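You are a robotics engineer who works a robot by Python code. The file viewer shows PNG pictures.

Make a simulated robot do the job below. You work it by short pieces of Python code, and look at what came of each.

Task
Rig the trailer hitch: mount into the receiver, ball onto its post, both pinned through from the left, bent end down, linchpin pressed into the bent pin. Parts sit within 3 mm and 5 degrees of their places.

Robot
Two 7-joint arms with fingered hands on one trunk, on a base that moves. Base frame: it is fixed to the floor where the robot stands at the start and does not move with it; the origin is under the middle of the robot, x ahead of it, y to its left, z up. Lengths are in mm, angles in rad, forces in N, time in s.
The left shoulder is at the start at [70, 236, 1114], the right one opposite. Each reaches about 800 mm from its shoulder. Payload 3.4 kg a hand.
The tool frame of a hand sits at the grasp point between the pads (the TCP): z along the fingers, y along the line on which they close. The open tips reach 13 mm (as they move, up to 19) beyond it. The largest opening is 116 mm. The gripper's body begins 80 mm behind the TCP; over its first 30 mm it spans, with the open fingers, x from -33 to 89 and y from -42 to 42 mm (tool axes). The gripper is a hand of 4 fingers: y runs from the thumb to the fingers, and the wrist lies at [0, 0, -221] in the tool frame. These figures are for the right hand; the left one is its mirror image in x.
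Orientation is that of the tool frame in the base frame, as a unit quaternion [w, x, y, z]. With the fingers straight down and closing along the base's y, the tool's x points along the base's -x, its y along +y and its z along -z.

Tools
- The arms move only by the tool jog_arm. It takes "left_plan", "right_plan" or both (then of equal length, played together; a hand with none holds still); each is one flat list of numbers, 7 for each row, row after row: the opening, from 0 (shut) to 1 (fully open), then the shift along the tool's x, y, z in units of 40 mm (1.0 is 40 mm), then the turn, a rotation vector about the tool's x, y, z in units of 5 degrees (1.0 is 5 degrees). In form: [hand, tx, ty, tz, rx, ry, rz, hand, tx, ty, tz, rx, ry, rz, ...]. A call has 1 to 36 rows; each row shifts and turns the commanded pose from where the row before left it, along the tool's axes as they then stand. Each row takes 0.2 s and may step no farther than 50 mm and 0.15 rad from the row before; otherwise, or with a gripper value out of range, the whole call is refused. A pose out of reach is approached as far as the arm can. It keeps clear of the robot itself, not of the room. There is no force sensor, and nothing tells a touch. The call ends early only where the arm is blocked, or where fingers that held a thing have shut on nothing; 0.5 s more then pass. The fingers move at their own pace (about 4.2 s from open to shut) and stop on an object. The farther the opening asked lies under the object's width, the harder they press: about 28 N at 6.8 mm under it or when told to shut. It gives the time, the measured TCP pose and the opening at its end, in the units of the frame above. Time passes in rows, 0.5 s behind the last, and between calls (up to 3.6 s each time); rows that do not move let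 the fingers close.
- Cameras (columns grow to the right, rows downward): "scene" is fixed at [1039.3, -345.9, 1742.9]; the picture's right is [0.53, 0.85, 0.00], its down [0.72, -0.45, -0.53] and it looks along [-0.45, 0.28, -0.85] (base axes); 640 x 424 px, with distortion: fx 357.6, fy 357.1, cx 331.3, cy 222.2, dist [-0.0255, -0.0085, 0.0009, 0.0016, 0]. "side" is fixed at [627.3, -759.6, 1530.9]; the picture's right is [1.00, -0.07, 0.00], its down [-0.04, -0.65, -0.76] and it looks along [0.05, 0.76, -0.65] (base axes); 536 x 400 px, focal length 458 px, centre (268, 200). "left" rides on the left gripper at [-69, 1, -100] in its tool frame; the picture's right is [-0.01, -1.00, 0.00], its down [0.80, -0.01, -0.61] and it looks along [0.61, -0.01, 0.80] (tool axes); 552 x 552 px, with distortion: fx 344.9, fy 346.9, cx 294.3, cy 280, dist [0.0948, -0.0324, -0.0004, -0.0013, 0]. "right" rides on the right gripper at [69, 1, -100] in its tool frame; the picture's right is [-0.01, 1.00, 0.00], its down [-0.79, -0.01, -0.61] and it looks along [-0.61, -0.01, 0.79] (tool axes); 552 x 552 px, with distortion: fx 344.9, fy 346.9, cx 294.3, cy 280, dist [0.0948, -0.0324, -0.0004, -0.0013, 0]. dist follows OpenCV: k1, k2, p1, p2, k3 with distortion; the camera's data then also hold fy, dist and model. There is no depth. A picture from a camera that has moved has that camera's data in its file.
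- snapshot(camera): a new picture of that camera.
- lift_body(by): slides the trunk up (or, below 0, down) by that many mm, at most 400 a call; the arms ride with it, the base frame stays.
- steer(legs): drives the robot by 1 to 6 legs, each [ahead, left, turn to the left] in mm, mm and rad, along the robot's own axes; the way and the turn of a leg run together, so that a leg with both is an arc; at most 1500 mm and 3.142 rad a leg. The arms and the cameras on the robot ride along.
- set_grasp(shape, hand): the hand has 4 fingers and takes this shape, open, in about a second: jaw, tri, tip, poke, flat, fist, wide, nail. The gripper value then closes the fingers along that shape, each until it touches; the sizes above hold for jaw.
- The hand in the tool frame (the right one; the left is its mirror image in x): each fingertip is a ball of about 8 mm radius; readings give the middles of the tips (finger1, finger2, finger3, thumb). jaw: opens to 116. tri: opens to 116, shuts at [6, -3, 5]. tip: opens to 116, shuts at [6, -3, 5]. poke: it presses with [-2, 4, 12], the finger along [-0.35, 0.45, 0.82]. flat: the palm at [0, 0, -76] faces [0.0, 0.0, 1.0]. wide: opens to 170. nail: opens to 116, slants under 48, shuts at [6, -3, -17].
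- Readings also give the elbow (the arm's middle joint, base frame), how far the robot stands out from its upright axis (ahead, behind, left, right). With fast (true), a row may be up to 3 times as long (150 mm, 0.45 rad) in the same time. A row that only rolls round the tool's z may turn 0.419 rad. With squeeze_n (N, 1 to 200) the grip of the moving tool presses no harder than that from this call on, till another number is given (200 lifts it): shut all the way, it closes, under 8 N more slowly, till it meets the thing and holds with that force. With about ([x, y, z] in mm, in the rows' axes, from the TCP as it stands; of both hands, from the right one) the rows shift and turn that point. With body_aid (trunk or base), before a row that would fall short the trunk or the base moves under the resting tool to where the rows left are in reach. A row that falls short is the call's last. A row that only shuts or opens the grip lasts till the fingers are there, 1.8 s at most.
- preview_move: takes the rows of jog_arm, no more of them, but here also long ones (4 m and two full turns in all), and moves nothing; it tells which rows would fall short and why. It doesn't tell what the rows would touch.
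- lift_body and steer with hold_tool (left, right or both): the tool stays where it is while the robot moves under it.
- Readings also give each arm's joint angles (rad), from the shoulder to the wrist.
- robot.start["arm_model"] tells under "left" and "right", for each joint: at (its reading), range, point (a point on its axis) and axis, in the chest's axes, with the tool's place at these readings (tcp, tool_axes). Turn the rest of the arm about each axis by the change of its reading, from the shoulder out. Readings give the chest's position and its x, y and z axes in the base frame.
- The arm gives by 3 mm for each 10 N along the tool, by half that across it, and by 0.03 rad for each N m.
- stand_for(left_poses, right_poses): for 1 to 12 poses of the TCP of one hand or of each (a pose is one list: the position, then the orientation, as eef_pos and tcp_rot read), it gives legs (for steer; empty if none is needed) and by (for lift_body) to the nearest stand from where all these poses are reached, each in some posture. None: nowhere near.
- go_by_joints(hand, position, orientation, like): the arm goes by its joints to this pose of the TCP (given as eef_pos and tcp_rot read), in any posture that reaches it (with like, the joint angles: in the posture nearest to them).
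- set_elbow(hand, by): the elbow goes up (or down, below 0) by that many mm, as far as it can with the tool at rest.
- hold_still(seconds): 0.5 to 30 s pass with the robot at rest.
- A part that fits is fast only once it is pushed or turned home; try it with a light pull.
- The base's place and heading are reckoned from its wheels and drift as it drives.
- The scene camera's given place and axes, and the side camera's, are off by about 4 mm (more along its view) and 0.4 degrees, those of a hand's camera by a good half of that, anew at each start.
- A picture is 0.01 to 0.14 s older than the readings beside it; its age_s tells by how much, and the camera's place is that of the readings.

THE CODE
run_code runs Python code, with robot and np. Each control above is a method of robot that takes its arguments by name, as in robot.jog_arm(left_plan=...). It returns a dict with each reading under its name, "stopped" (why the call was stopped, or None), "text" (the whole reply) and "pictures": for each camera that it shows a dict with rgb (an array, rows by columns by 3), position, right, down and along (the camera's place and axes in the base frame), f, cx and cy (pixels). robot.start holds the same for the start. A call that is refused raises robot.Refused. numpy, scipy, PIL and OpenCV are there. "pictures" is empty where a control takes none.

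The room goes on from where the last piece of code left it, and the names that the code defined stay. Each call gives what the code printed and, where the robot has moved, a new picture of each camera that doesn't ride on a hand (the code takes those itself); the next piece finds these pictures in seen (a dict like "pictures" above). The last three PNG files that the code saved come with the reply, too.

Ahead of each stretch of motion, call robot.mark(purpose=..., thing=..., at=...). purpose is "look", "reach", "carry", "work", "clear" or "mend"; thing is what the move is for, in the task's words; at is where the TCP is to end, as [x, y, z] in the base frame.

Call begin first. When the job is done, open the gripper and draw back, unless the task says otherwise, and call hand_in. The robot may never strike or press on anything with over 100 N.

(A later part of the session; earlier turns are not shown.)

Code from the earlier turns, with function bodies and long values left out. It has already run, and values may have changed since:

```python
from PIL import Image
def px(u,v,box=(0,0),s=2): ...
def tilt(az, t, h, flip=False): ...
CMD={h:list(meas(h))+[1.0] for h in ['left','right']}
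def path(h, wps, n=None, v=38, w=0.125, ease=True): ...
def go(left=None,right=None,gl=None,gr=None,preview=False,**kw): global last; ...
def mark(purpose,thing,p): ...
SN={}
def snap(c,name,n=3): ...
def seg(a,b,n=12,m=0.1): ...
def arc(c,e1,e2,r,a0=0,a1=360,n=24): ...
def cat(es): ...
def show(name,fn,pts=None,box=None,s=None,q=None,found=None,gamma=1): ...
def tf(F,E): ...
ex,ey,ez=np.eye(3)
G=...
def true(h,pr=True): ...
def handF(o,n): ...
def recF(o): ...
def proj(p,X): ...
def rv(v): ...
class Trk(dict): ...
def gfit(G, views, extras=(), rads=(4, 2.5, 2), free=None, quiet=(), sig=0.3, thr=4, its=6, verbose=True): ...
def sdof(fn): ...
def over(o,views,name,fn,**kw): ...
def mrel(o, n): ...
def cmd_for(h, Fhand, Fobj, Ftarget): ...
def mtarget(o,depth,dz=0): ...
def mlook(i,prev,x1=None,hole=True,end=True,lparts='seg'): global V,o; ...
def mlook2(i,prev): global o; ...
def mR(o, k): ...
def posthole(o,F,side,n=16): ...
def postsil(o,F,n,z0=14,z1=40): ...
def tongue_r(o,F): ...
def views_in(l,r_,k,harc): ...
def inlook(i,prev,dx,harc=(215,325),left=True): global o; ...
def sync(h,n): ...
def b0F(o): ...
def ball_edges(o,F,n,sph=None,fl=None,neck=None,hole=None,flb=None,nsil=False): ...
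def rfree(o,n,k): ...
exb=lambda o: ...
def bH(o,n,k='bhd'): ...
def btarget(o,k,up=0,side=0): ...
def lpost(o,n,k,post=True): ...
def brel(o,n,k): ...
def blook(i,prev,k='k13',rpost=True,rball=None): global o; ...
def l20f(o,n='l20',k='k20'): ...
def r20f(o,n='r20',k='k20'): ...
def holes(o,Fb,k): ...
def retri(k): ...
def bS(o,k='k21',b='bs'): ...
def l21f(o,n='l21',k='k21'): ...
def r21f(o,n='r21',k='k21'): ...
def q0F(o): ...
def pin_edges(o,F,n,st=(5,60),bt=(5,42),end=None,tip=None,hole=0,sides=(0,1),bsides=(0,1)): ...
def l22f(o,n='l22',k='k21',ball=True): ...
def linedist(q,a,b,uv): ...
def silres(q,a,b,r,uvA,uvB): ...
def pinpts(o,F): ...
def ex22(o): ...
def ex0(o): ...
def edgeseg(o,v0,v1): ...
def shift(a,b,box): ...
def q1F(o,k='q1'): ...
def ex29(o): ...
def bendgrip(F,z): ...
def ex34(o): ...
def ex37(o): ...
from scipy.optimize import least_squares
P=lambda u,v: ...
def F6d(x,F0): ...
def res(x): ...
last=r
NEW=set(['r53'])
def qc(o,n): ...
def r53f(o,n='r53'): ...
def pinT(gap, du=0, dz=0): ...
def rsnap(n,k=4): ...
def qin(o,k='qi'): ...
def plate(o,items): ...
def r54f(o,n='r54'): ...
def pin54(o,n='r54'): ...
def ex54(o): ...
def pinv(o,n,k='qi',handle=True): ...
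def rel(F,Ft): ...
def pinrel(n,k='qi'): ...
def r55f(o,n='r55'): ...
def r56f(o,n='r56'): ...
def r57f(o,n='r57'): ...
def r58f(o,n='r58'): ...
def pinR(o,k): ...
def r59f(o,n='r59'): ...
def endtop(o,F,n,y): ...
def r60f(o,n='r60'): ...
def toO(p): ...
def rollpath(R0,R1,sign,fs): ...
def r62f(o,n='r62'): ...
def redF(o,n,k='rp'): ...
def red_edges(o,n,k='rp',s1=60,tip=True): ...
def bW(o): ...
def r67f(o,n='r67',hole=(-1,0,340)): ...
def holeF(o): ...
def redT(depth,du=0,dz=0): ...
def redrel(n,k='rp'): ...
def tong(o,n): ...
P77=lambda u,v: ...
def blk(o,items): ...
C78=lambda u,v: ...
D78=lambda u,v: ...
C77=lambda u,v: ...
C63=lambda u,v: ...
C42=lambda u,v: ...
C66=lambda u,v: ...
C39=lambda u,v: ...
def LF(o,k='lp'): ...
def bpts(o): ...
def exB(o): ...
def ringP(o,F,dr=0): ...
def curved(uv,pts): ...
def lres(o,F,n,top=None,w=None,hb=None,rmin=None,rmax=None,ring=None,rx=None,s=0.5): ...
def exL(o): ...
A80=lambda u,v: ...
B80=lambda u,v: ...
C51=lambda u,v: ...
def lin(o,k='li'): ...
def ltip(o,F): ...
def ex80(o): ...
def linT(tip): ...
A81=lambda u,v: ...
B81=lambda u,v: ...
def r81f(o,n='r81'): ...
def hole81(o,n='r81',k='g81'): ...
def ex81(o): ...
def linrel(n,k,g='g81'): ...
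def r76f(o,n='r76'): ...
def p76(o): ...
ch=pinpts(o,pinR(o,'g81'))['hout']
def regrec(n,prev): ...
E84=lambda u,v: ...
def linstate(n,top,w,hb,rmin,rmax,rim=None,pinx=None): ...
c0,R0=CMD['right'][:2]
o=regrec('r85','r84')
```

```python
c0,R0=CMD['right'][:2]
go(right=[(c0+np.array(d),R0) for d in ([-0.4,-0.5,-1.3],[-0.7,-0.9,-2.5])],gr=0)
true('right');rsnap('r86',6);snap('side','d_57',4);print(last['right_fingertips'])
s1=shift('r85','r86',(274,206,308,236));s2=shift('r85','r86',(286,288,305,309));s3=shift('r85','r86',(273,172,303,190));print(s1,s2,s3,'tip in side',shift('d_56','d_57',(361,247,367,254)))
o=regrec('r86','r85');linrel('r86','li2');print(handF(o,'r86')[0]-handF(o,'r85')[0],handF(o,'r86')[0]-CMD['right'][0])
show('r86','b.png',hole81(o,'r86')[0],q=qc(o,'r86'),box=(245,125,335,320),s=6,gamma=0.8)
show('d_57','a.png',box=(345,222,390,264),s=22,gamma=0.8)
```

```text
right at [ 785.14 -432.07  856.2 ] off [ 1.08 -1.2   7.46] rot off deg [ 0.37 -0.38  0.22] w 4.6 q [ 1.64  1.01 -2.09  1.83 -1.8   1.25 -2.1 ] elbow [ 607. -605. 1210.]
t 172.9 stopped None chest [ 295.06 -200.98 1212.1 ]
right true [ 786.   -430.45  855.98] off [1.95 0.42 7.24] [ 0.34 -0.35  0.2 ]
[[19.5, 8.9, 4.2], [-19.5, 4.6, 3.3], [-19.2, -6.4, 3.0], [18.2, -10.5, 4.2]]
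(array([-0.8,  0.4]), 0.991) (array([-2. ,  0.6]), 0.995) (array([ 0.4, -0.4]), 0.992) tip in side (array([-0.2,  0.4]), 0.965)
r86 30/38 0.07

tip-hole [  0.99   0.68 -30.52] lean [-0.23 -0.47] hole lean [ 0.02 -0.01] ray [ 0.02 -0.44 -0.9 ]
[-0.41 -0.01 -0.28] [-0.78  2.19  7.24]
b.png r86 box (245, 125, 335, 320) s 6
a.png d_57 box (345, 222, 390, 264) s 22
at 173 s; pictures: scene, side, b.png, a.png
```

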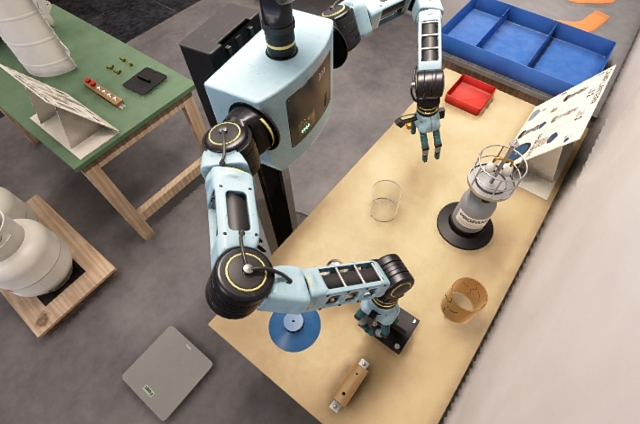

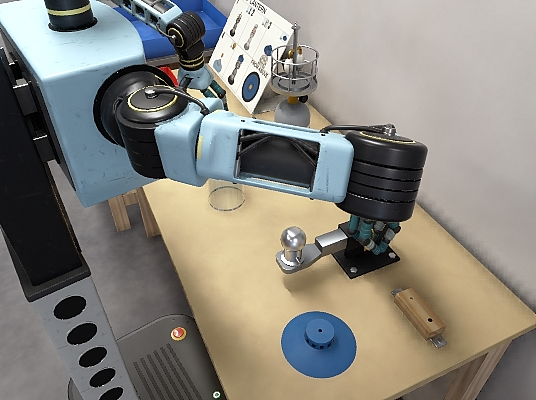

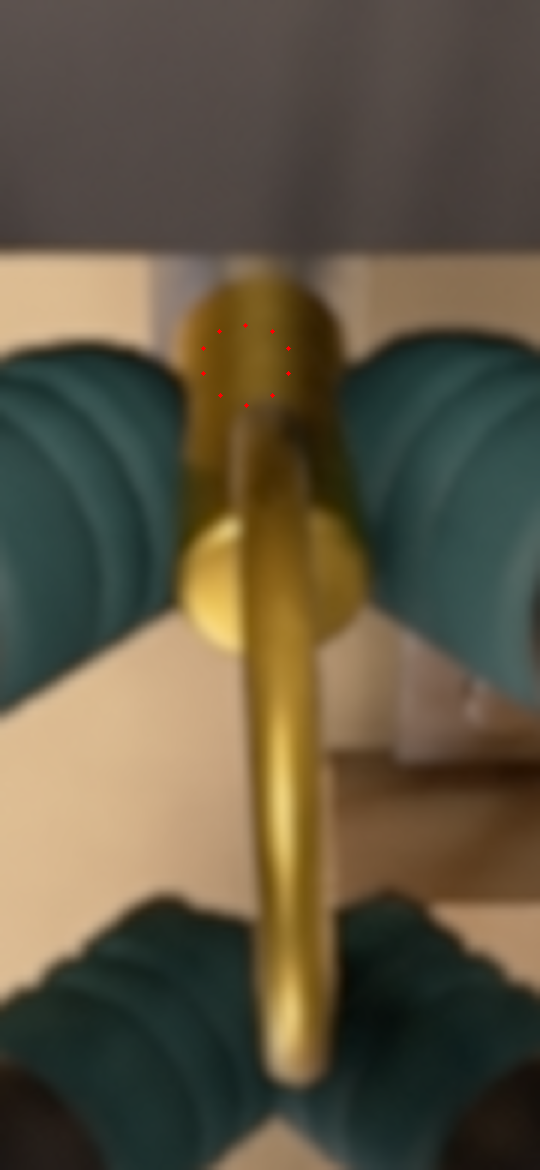

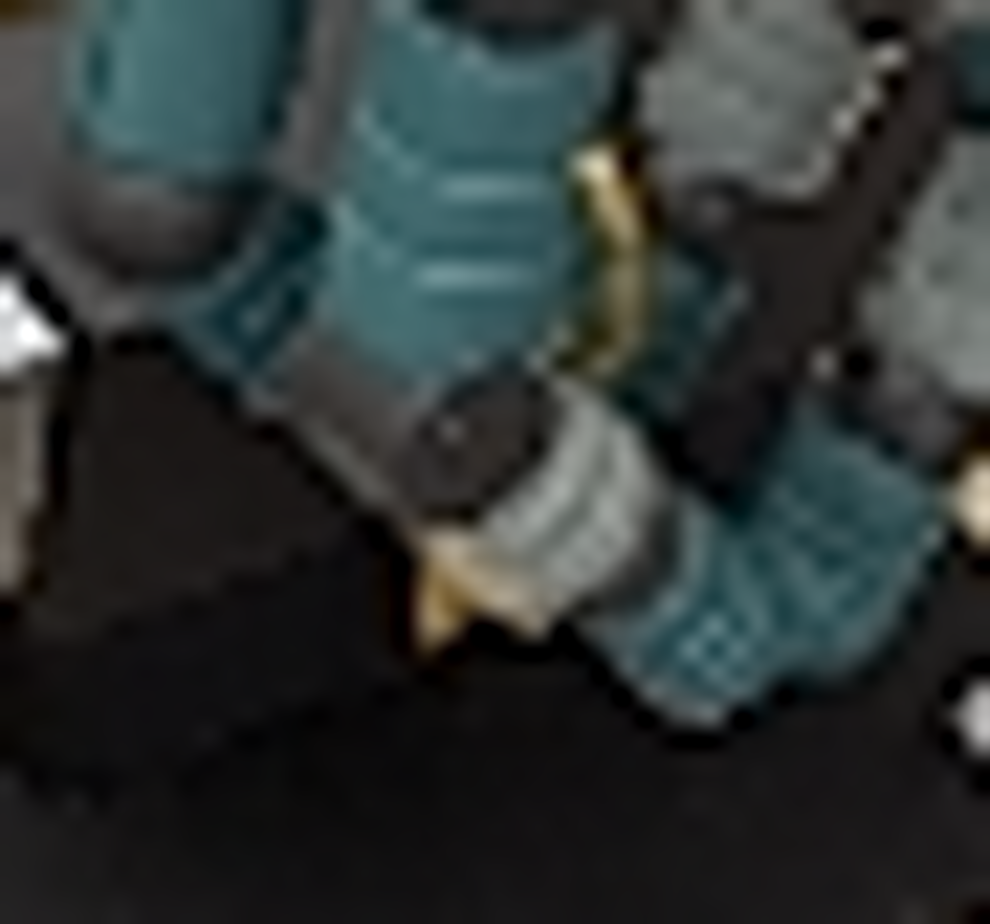

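```python
c0,R0=CMD['right'][:2]
go(right=[(c0+np.array([0.4,1.9,8.6])*f,R0) for f in (0.3,0.6,0.85,1)],gr=0)
true('right');rsnap('r87',6);snap('side','d_58',4);print(last['right_fingertips'])
s1=shift('r85','r87',(274,206,308,236));s2=shift('r85','r87',(286,288,305,309));s3=shift('r85','r87',(273,172,303,190));print(s1,s2,s3,'tip in side',shift('d_57','d_58',(361,247,367,254)))
G.add('r87',np.zeros(6),[2]*3+[0.12]*3)
pe=handF(o,'r86')[0]+[-0.5,-0.5,1.5]
def f(x):
    oo=dict(o);oo['r87']=np.r_[x,0,0,0];return handF(oo,'r87')[0]-pe
G.v['r87'][:3]=least_squares(f,np.zeros(3)).x
o=gfit(G,[('r87',r81f)],rads=(6,4,3,2),free=['r87'],thr=2);print(handF(o,'r87')[0]-handF(o,'r86')[0],handF(o,'r87')[0]-CMD['right'][0])
show('r87','b.png',hole81(o,'r87')[0],q=qc(o,'r87'),box=(245,125,335,320),s=6,gamma=0.8)
show('d_58','a.png',box=(345,222,390,264),s=22,gamma=0.8)
```

```text
right at [ 785.66 -431.84  859.2 ] off [ 1.2  -2.87  1.86] rot off deg [-0.08 -0.14  0.19] w 4.3 q [ 1.64  1.01 -2.08  1.84 -1.79  1.27 -2.1 ] elbow [ 607. -608. 1209.]
t 174.2 stopped None chest [ 297.49 -202.75 1212.6 ]
right true [ 785.55 -429.68  860.68] off [ 1.09 -0.71  3.34] [-0.06 -0.2   0.2 ]
[[18.4, 8.9, 4.9], [-19.5, 4.6, 3.3], [-19.2, -6.4, 3.0], [18.7, -9.6, 4.4]]
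(array([-1. , -4.2]), 0.975) (array([-2.4, -5.8]), 0.988) (array([ 0. , -2.4]), 0.99) tip in side (array([ 0.2, -0.6]), 0.979)
r87 30/38 0.05

[0.74 1.72 3.71] [-0.44  2.01  2.35]
b.png r87 box (245, 125, 335, 320) s 6
a.png d_58 box (345, 222, 390, 264) s 22
at 174 s; pictures: scene, side, b.png, a.png
```

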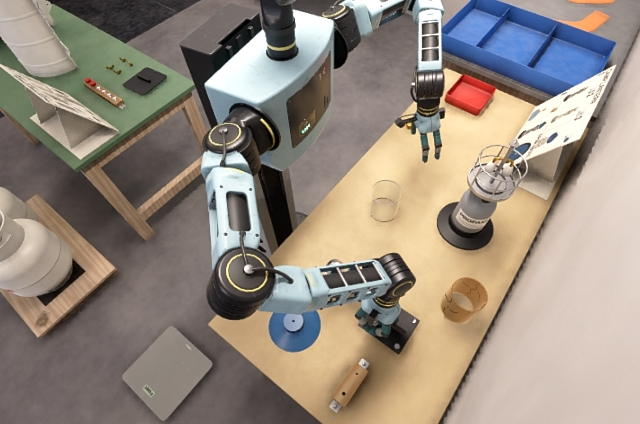

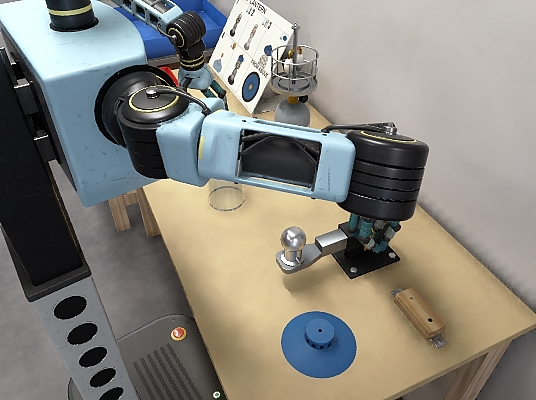

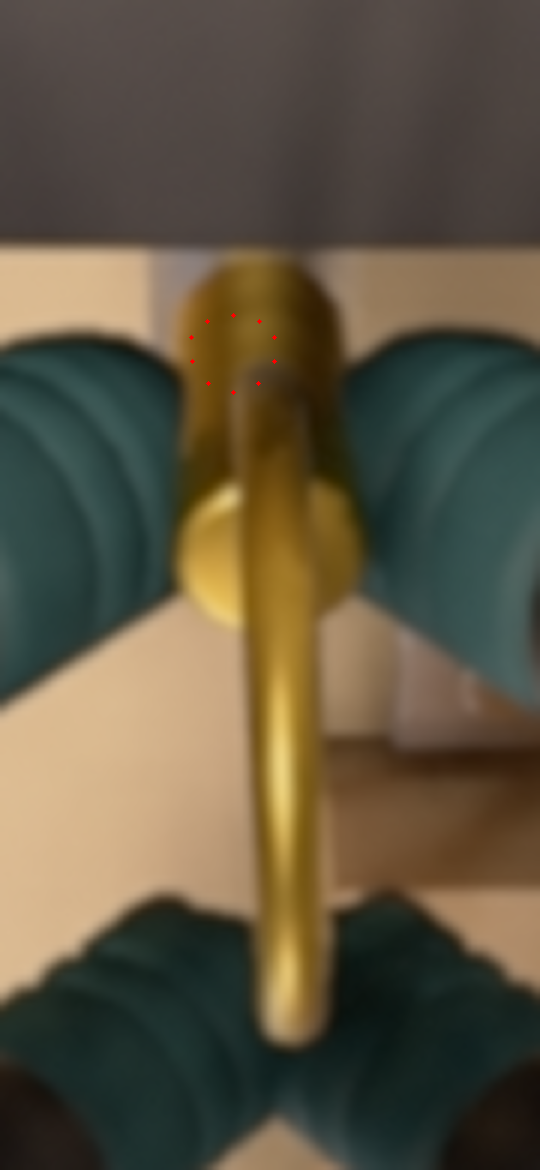

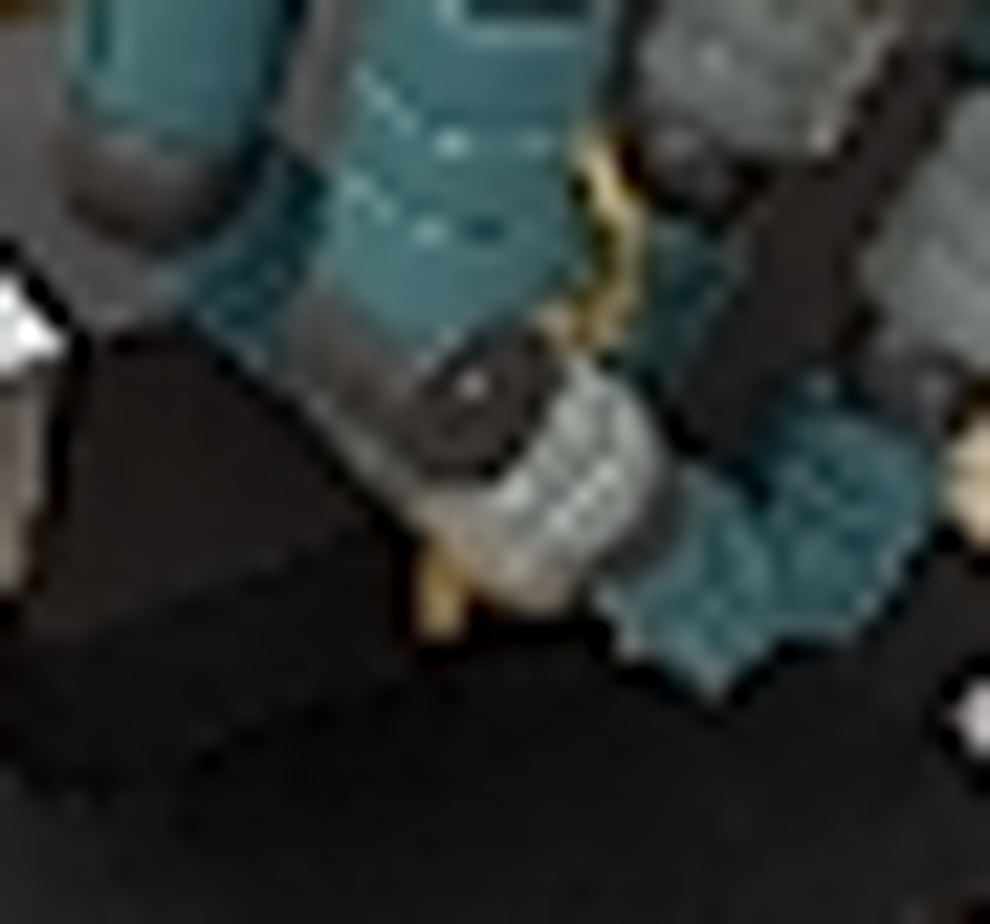

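```python
linstate('r86',E84(274,582),194/6,E84(259,275),E84(266,402),E84(297,1087))
linstate('r87',E84(271,554),191/6,E84(258,257),E84(271,364),E84(294,1048))
linrel('r87','li2')
show('r87','a.png',r81f(o)[0],q=qc(o,'r87'),box=(100,60,552,260),s=2,gamma=0.8)
snap('scene','s_58',4);show('s_58','b.png',box=(350,280,430,350),s=12,gamma=0.8)
show('r87','c.png',box=(255,155,325,240),s=11,gamma=0.7)
```

```text
r86 proud -0.06 ±0.39 top-hole [0.96 0.32] lean u,v 0.6 -1.6 hole moved [0.62 0.75] res 1.7
 tips below top [-0.2   0.8  11.03]
r87 proud 1.63 ±0.41 top-hole [1.66 2.35] lean u,v 1.0 0.2 hole moved [1.07 1.98] res 2.5
 tips below top [-0.19  1.17  9.13]
tip-hole [  1.57   2.07 -26.94] lean [-0.06 -0.08] hole lean [ 0.02 -0.01] ray [ 0.02 -0.44 -0.9 ]
a.png r87 box (100, 60, 552, 260) s 2
b.png s_58 box (350, 280, 430, 350) s 12
c.png r87 box (255, 155, 325, 240) s 11
at 174 s; pictures: a.png, b.png, c.png
```

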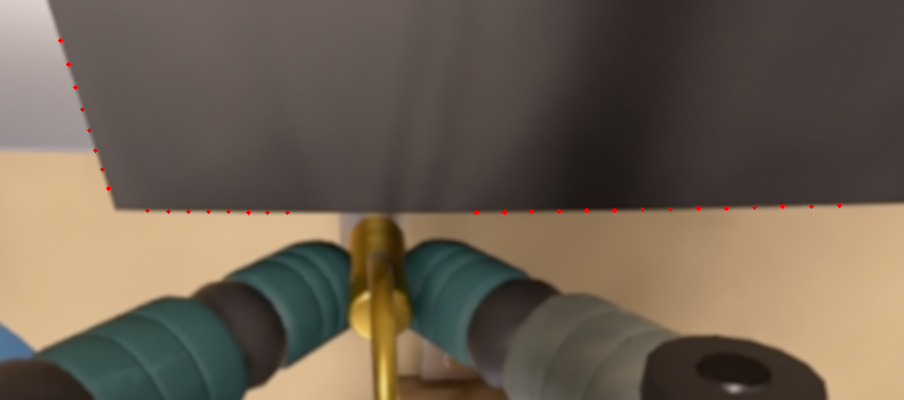

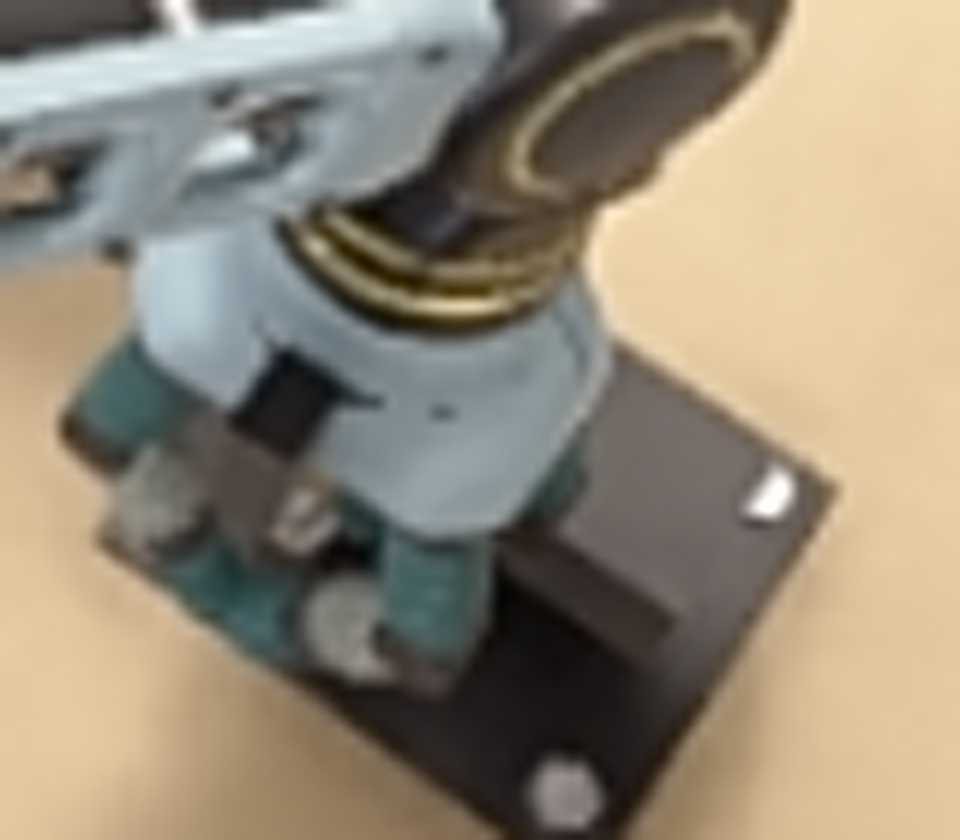

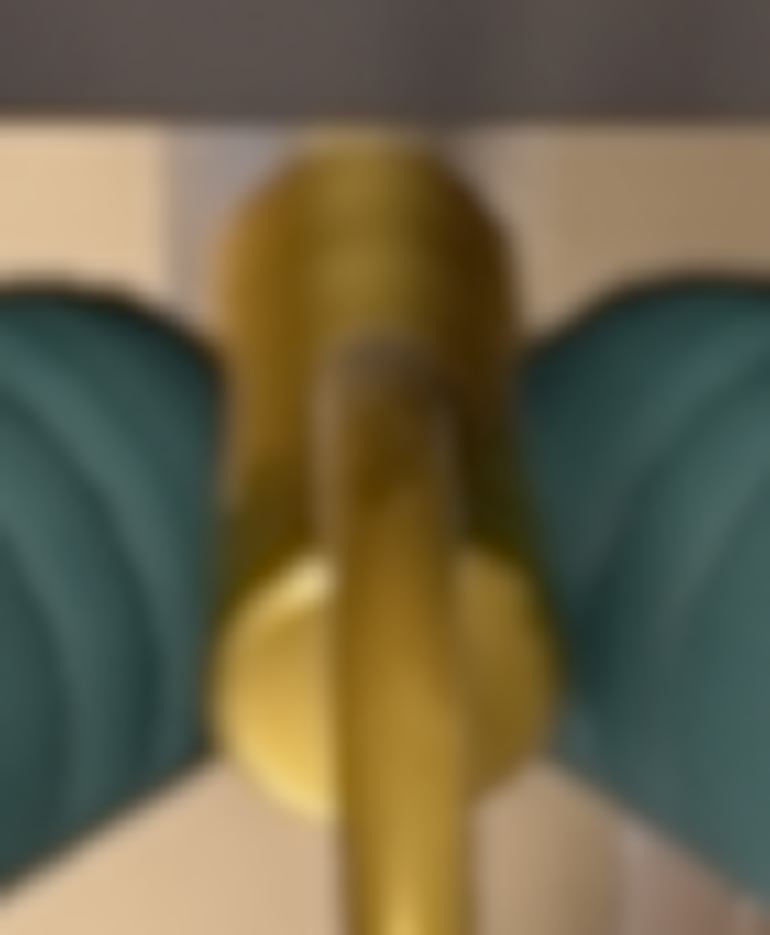

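```python
c0,R0=CMD['right'][:2]
go(right=[(c0+np.array(d),R0) for d in ([-0.6,-1.4,0.5],[-0.9,-2.0,2.0])],gr=0)
true('right');rsnap('r88',6);snap('side','d_59',4);print(last['right_fingertips'])
def track(n,ref='r87'):
    s1=shift(ref,n,(274,202,306,232))[0];s2=shift(ref,n,(285,282,303,303))[0];s4=shift(ref,n,(282,181,298,195))[0];print(s1,s2,s4)
    linstate(n,E84(271,554)+s1,None,None,E84(271,364)+s4,E84(294,1048)+s2)
o=regrec('r88','r87');print(handF(o,'r88')[0]-handF(o,'r87')[0],handF(o,'r88')[0]-CMD['right'][0]);track('r88')
print('tip in side',shift('d_58','d_59',(361,247,367,254)))
show('r88','b.png',hole81(o,'r88')[0],q=qc(o,'r88'),box=(245,125,335,320),s=6,gamma=0.8)
show('d_59','a.png',box=(345,222,390,264),s=22,gamma=0.8)
```

```text
right at [ 783.99 -433.13  859.2 ] off [ 0.43 -2.16 -0.14] rot off deg [-0.08 -0.14  0.19] w 4.0 q [ 1.65  1.02 -2.08  1.84 -1.79  1.27 -2.1 ] elbow [ 605. -609. 1211.]
t 174.9 stopped None chest [ 297.88 -202.58 1212.6 ]
right true [ 784.45 -431.05  859.25] off [ 0.89 -0.09 -0.09] [ 0.03 -0.21  0.19]
[[18.4, 8.9, 4.9], [-19.5, 4.6, 3.3], [-19.2, -6.4, 3.0], [18.7, -9.6, 4.4]]
r88 30/38 0.06

[-1.34 -2.54 -0.65] [-0.88  1.48 -0.3 ]
[ 0.  -1.2] [-1.  -1.2] [ 0.2 -1.2]
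r88 proud 0.93 ±0.43 top-hole [0.3  0.34] lean u,v 0.6 -0.9 hole moved [0.06 0.57] res 0.7
 tips below top [-0.22  1.69  9.06]
tip in side (array([ 0.4, -0.2]), 0.93)
b.png r88 box (245, 125, 335, 320) s 6
a.png d_59 box (345, 222, 390, 264) s 22
at 175 s; pictures: scene, side, b.png, a.png
```

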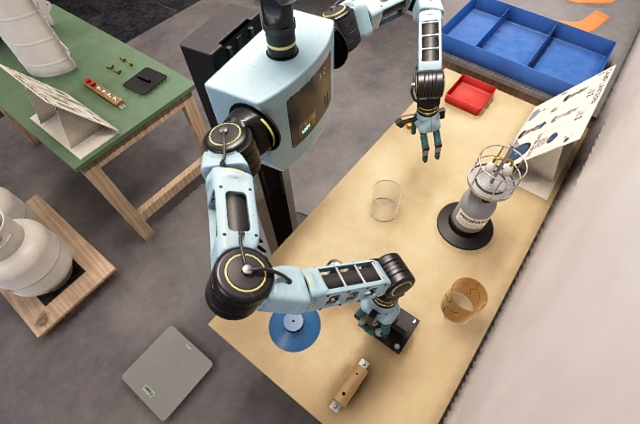

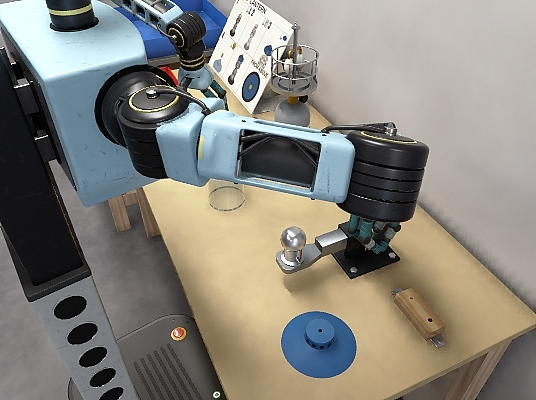

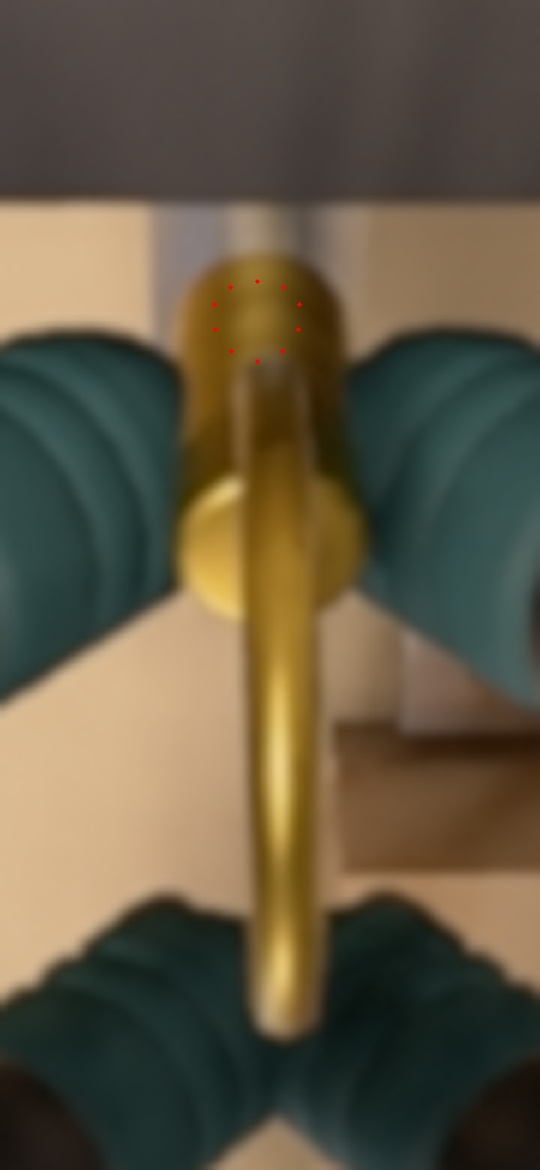

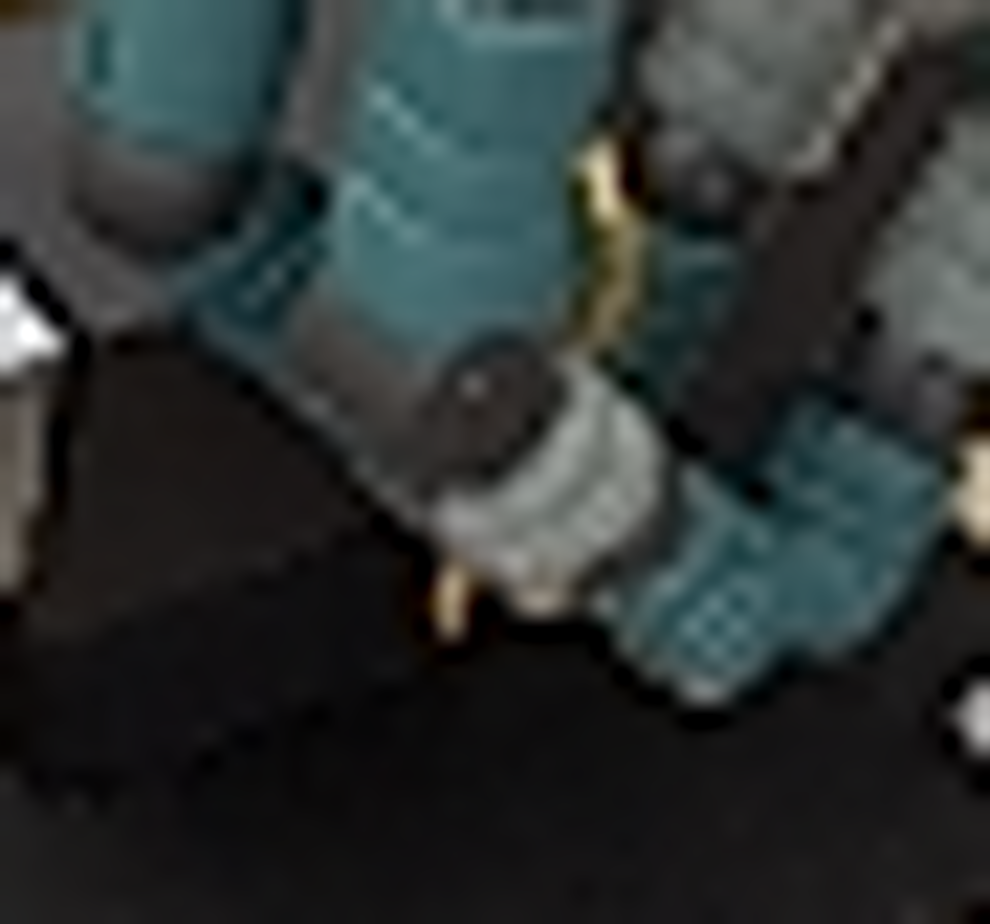

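```python
c0,R0=CMD['right'][:2]
go(right=[(c0+np.array(d),R0) for d in ([0,-0.5,-2],[0,-1.2,-3.2])],gr=0)
true('right');rsnap('r89',6);snap('side','d_60',4);print(last['right_fingertips'])
o=regrec('r89','r88');print(handF(o,'r89')[0]-handF(o,'r88')[0],handF(o,'r89')[0]-CMD['right'][0]);track('r89')
show('r89','b.png',hole81(o,'r89')[0],q=qc(o,'r89'),box=(245,125,335,320),s=6,gamma=0.8)
```

```text
right at [ 785.04 -433.74  858.7 ] off [ 1.48 -1.58  2.56] rot off deg [-0.08 -0.14  0.19] w 4.0 q [ 1.64  1.02 -2.09  1.84 -1.8   1.27 -2.11] elbow [ 606. -609. 1210.]
t 175.6 stopped None chest [ 297.62 -202.7  1212.7 ]
right true [ 784.2  -432.15  857.62] off [0.65 0.02 1.48] [-0.02 -0.29  0.21]
[[18.4, 8.9, 4.9], [-19.5, 4.6, 3.3], [-19.2, -6.4, 3.0], [18.7, -9.6, 4.4]]
r89 8/38 0.05

[-0.31 -0.78 -1.81] [-1.19  1.9   1.08]
[0.2 0. ] [-1.   1.4] [0.4 1. ]
r89 proud -0.04 ±0.41 top-hole [ 0.07 -0.25] lean u,v 0.3 -2.1 hole moved [-0.03  0.44] res 1.1
 tips below top [-0.19  1.88  9.92]
b.png r89 box (245, 125, 335, 320) s 6
at 176 s; pictures: scene, side, b.png
```

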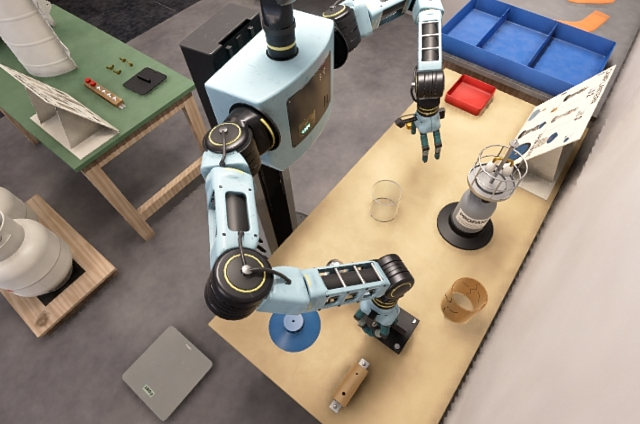

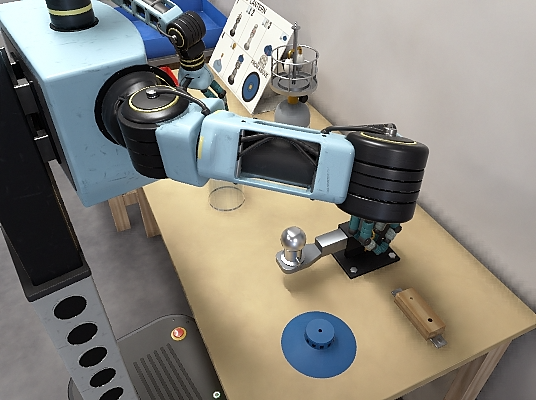

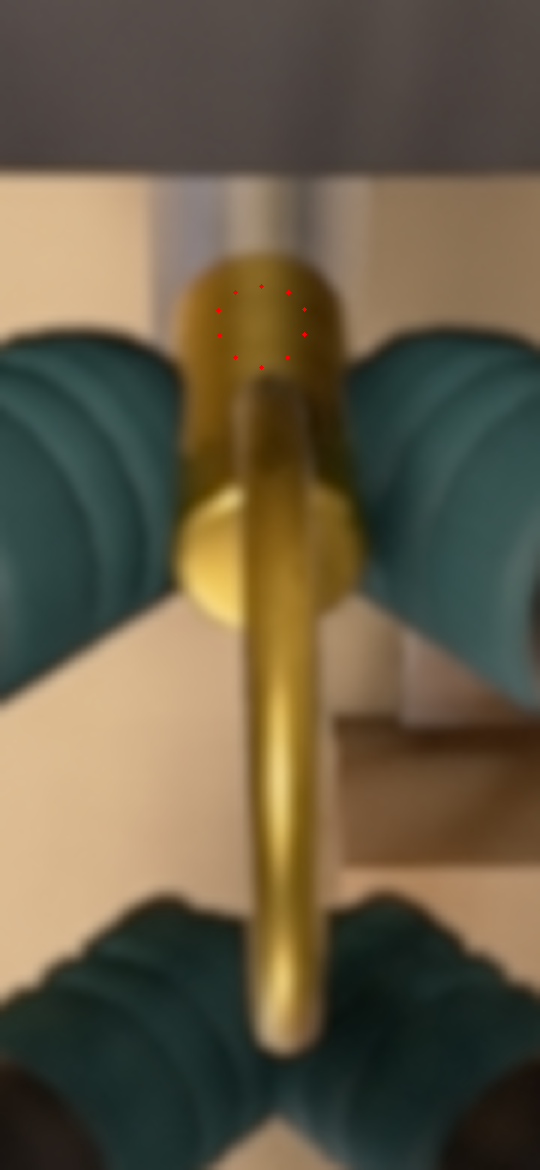

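```python
def regrec2(n,pe):
    G.add(n,np.zeros(6),[2]*3+[0.12]*3)
    def f(x):
        oo=dict(o);oo[n]=np.r_[x,0,0,0];return handF(oo,n)[0]-pe
    G.v[n][:3]=least_squares(f,np.zeros(3)).x
    return gfit(G,[(n,r81f)],rads=(6,4,3,2),free=[n],thr=2)
o=regrec2('r89',handF(o,'r88')[0]+[0,-2.2,-0.8]);print(handF(o,'r89')[0]-handF(o,'r88')[0],handF(o,'r89')[0]-CMD['right'][0])
linstate('r88',E84(271,547),191/6,E84(260,252),E84(271,357),E84(287,1040))
linstate('r89',E84(270,556),191/6,E84(260,253),E84(271,371),E84(286,1056))
show('r89','a.png',r81f(o)[0],q=qc(o,'r89'),box=(100,60,552,260),s=2,gamma=0.8)
```

```text
r89 30/38 0.06

[ 0.01 -2.06 -1.21] [-0.87  0.62  1.69]
r88 proud 0.87 ±0.41 top-hole [0.3  0.13] lean u,v 0.4 0.2 hole moved [0.12 0.06] res 1.5
 tips below top [-0.22  1.48  9.  ]
r89 proud 0.60 ±0.40 top-hole [ 0.27 -1.73] lean u,v 0.3 -1.0 hole moved [ 0.13 -1.21] res 1.5
 tips below top [-0.28  1.68  9.96]
a.png r89 box (100, 60, 552, 260) s 2
at 176 s; pictures: a.png
```

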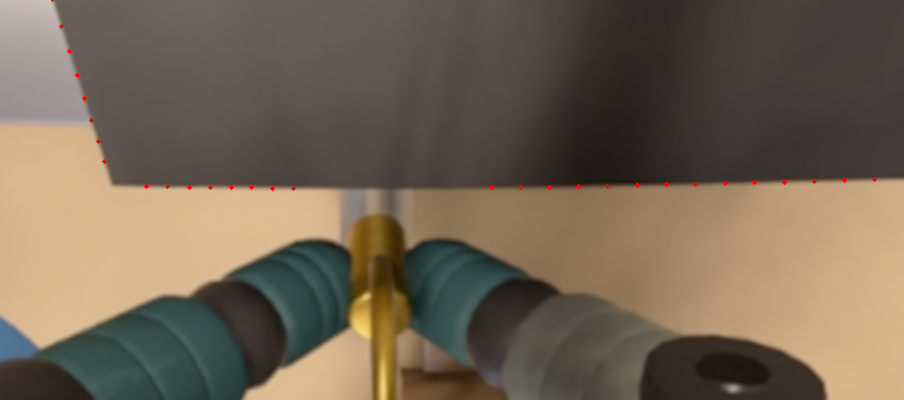

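```python
sync('right','r89');c0,R0=CMD['right'][:2]
pe=np.array([735,-395,975.])
ps=[(c0,R0)]+path('right',[(c0+[0,0,30],R0),(c0+[-1,0,62],R0),(pe,tilt(270.5,14,'right'))],n=8)
g=[0.25,0.28,0.32,0.37,0.42,0.47,0.52,0.57,0.62]
r=go(right=ps,gr=g,preview=True)
if 'every row' in r['text']:
    mark('clear','linchpin',pe);go(right=ps,gr=g)
    true('right');rsnap('r90',6);snap('side','d_61',6);snap('scene','s_61',6)
    show('r90','a.png',box=(0,0,552,260),s=2,gamma=0.8);show('d_61','b.png',box=(260,195,410,290),s=8,gamma=0.8);show('s_61','c.png',box=(310,245,430,360),s=9,gamma=0.8)
```

```text
9 rows: every row is in reach
right fingertips at the last pose, as now bent (base frame): [[833.0, -92.0, 966.0], [842.0, -128.0, 977.0], [832.0, -132.0, 977.0], [815.0, -99.0, 967.0]]
right at [ 736.11 -399.22  976.3 ] off [ 1.11 -4.22  1.3 ] rot off deg [0.3  0.12 0.19] w 72.2 q [ 1.87  1.04 -1.98  2.1  -1.6   1.59 -1.95] elbow [ 598. -613. 1247.]
t 178.9 stopped None chest [ 297.49 -202.75 1212.2 ]
right true [ 736.91 -396.88  974.42] off [ 1.91 -1.88 -0.58] [0.23 0.1  0.28]
a.png r90 box (0, 0, 552, 260) s 2
b.png d_61 box (260, 195, 410, 290) s 8
c.png s_61 box (310, 245, 430, 360) s 9
at 179 s; pictures: scene, side, a.png, b.png, c.png
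```

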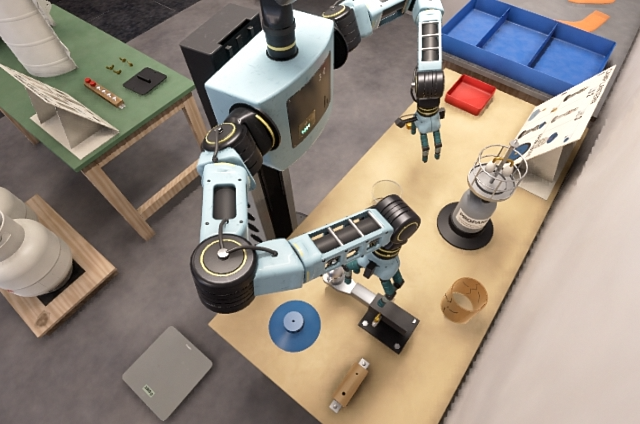

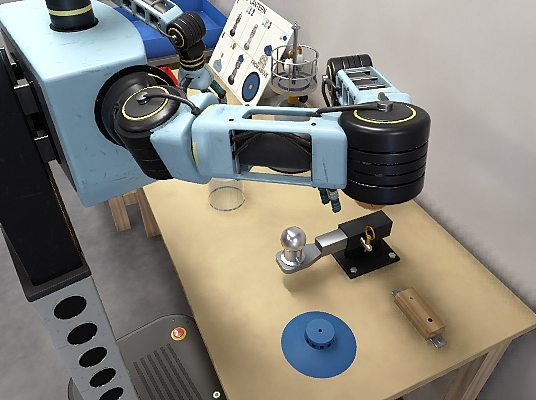

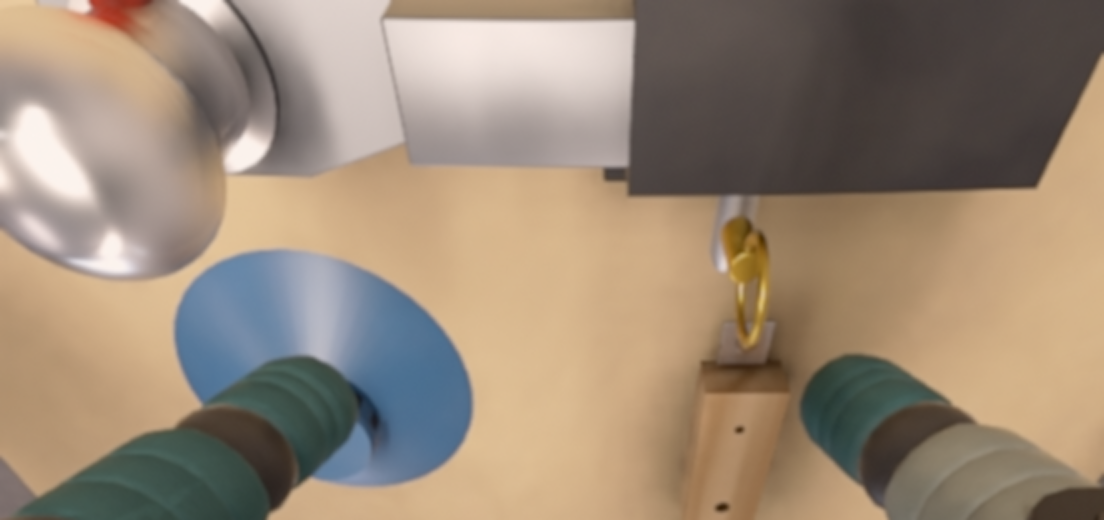

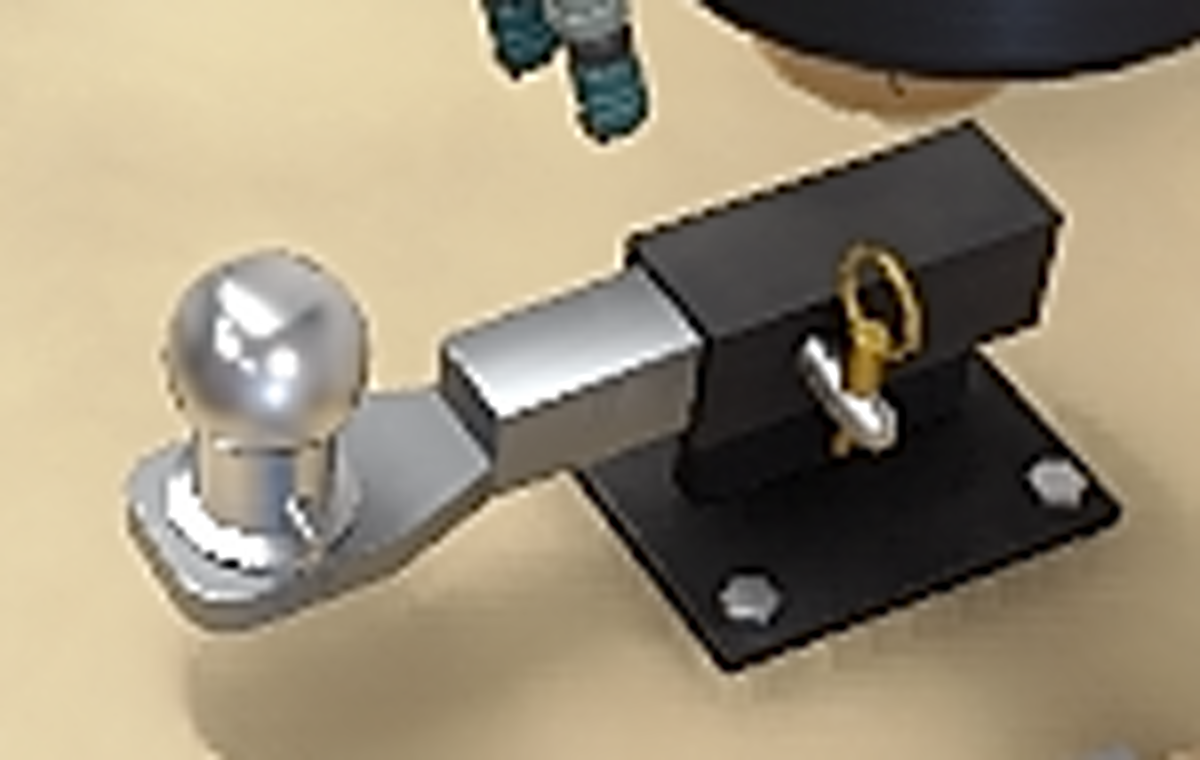

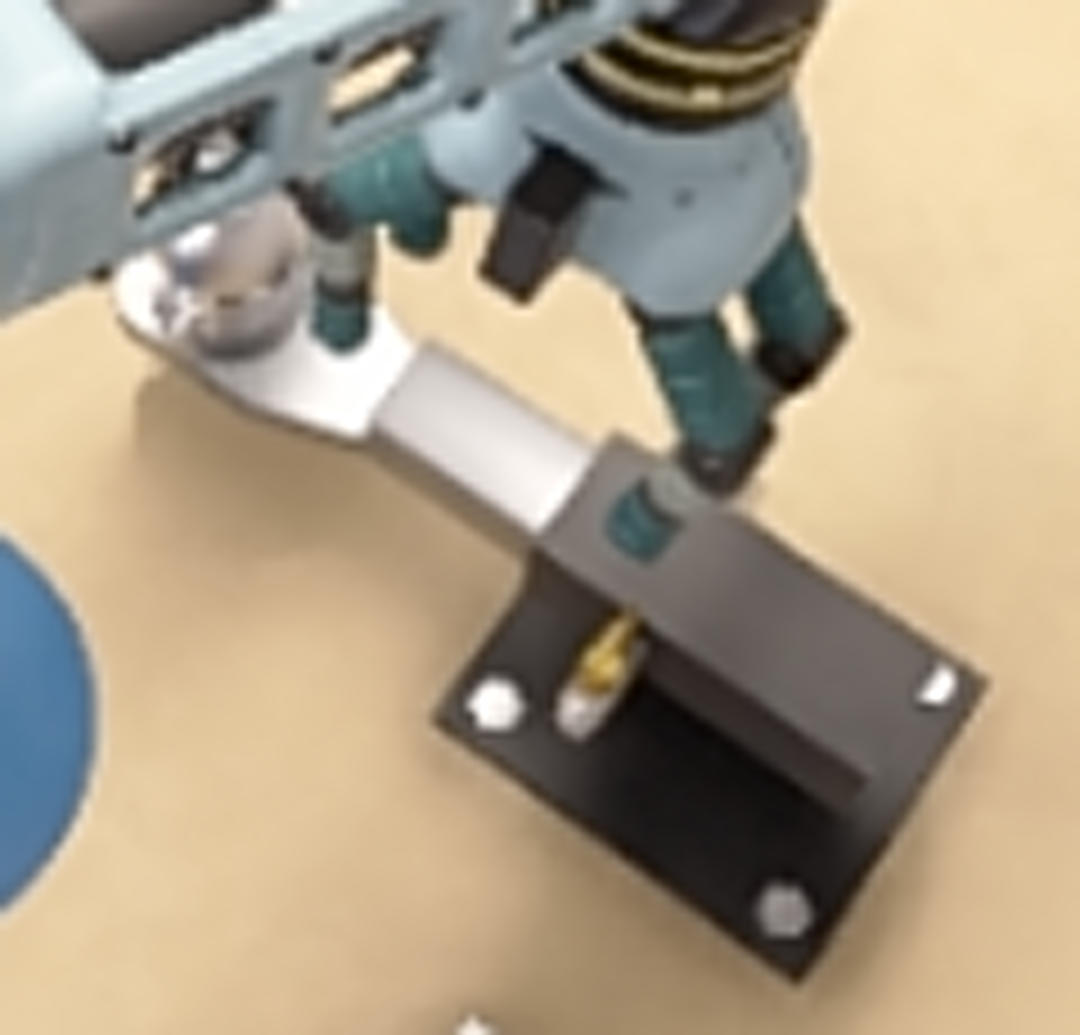

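```python
G.add('r90',np.zeros(6),[2]*3+[0.12]*3)
def r90f(o,n='r90'):
    h=o['ro']/2
    return tf(recF(o),cat([seg([2,-h,h],[20,-h,h],8),seg([38,-h,h],[108,-h,h],14),seg([0,-h+1,h],[0,12,h],8),seg([o['RL'],-h+1,h],[o['RL'],6,h],8)]))
o=gfit(G,[('r90',r90f)],rads=(8,5,3,2),free=['r90'],thr=2);print(o['r90'])
F=(ch+[0,-1.4,20.2],np.eye(3));q=qc(o,'r90')
show('r90','a.png',np.vstack([ringP(o,F)[::15],arc(F[0],ex,ey,4.9,n=12)[0],arc(F[0]-[0,0,20],ex,ey,4.9,0,180,8)[0],r90f(o)[0]]),q=q,box=(340,88,402,182),s=11)
show('r90','b.png',box=(340,88,402,182),s=11)
for nm,b in dict(cap=(268,310,322,354),globe=(440,275,490,325),lantern=(436,140,530,250),tray=(443,72,498,117),nut=(402,118,416,132),card=(520,70,615,200),block=(328,355,372,414),bin=(440,16,615,95)).items(): print(nm,shift('scene0','s_61',b))
print('glass',shift('side0','d_61',(205,185,247,214)),'ball',shift('d_49','d_61',(276,226,310,276)))
a=SN['scene0']['rgb'];b=SN['s_61']['rgb'];Image.fromarray(np.vstack([a,b]).astype(np.uint8)).resize((896,1187)).save('c.png')
```

```text
r90 38/38 0.05

[ 0.8  -0.5   1.42 -0.01 -0.02  0.02]
a.png r90 box (340, 88, 402, 182) s 11
b.png r90 box (340, 88, 402, 182) s 11
cap (array([0., 0.]), 0.987)
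globe (array([0., 0.]), 0.999)
lantern (array([0., 0.]), 0.958)
tray (array([0.4, 0. ]), 0.93)
nut (array([14. ,  7.6]), 0.607)
card (array([0., 0.]), 0.999)
block (array([0.2, 0. ]), 0.773)
bin (array([ 0.6, -0.2]), 0.896)
glass (array([0., 0.]), 0.985) ball (array([0., 0.]), 0.963)
at 179 s; pictures: a.png, b.png, c.png
```

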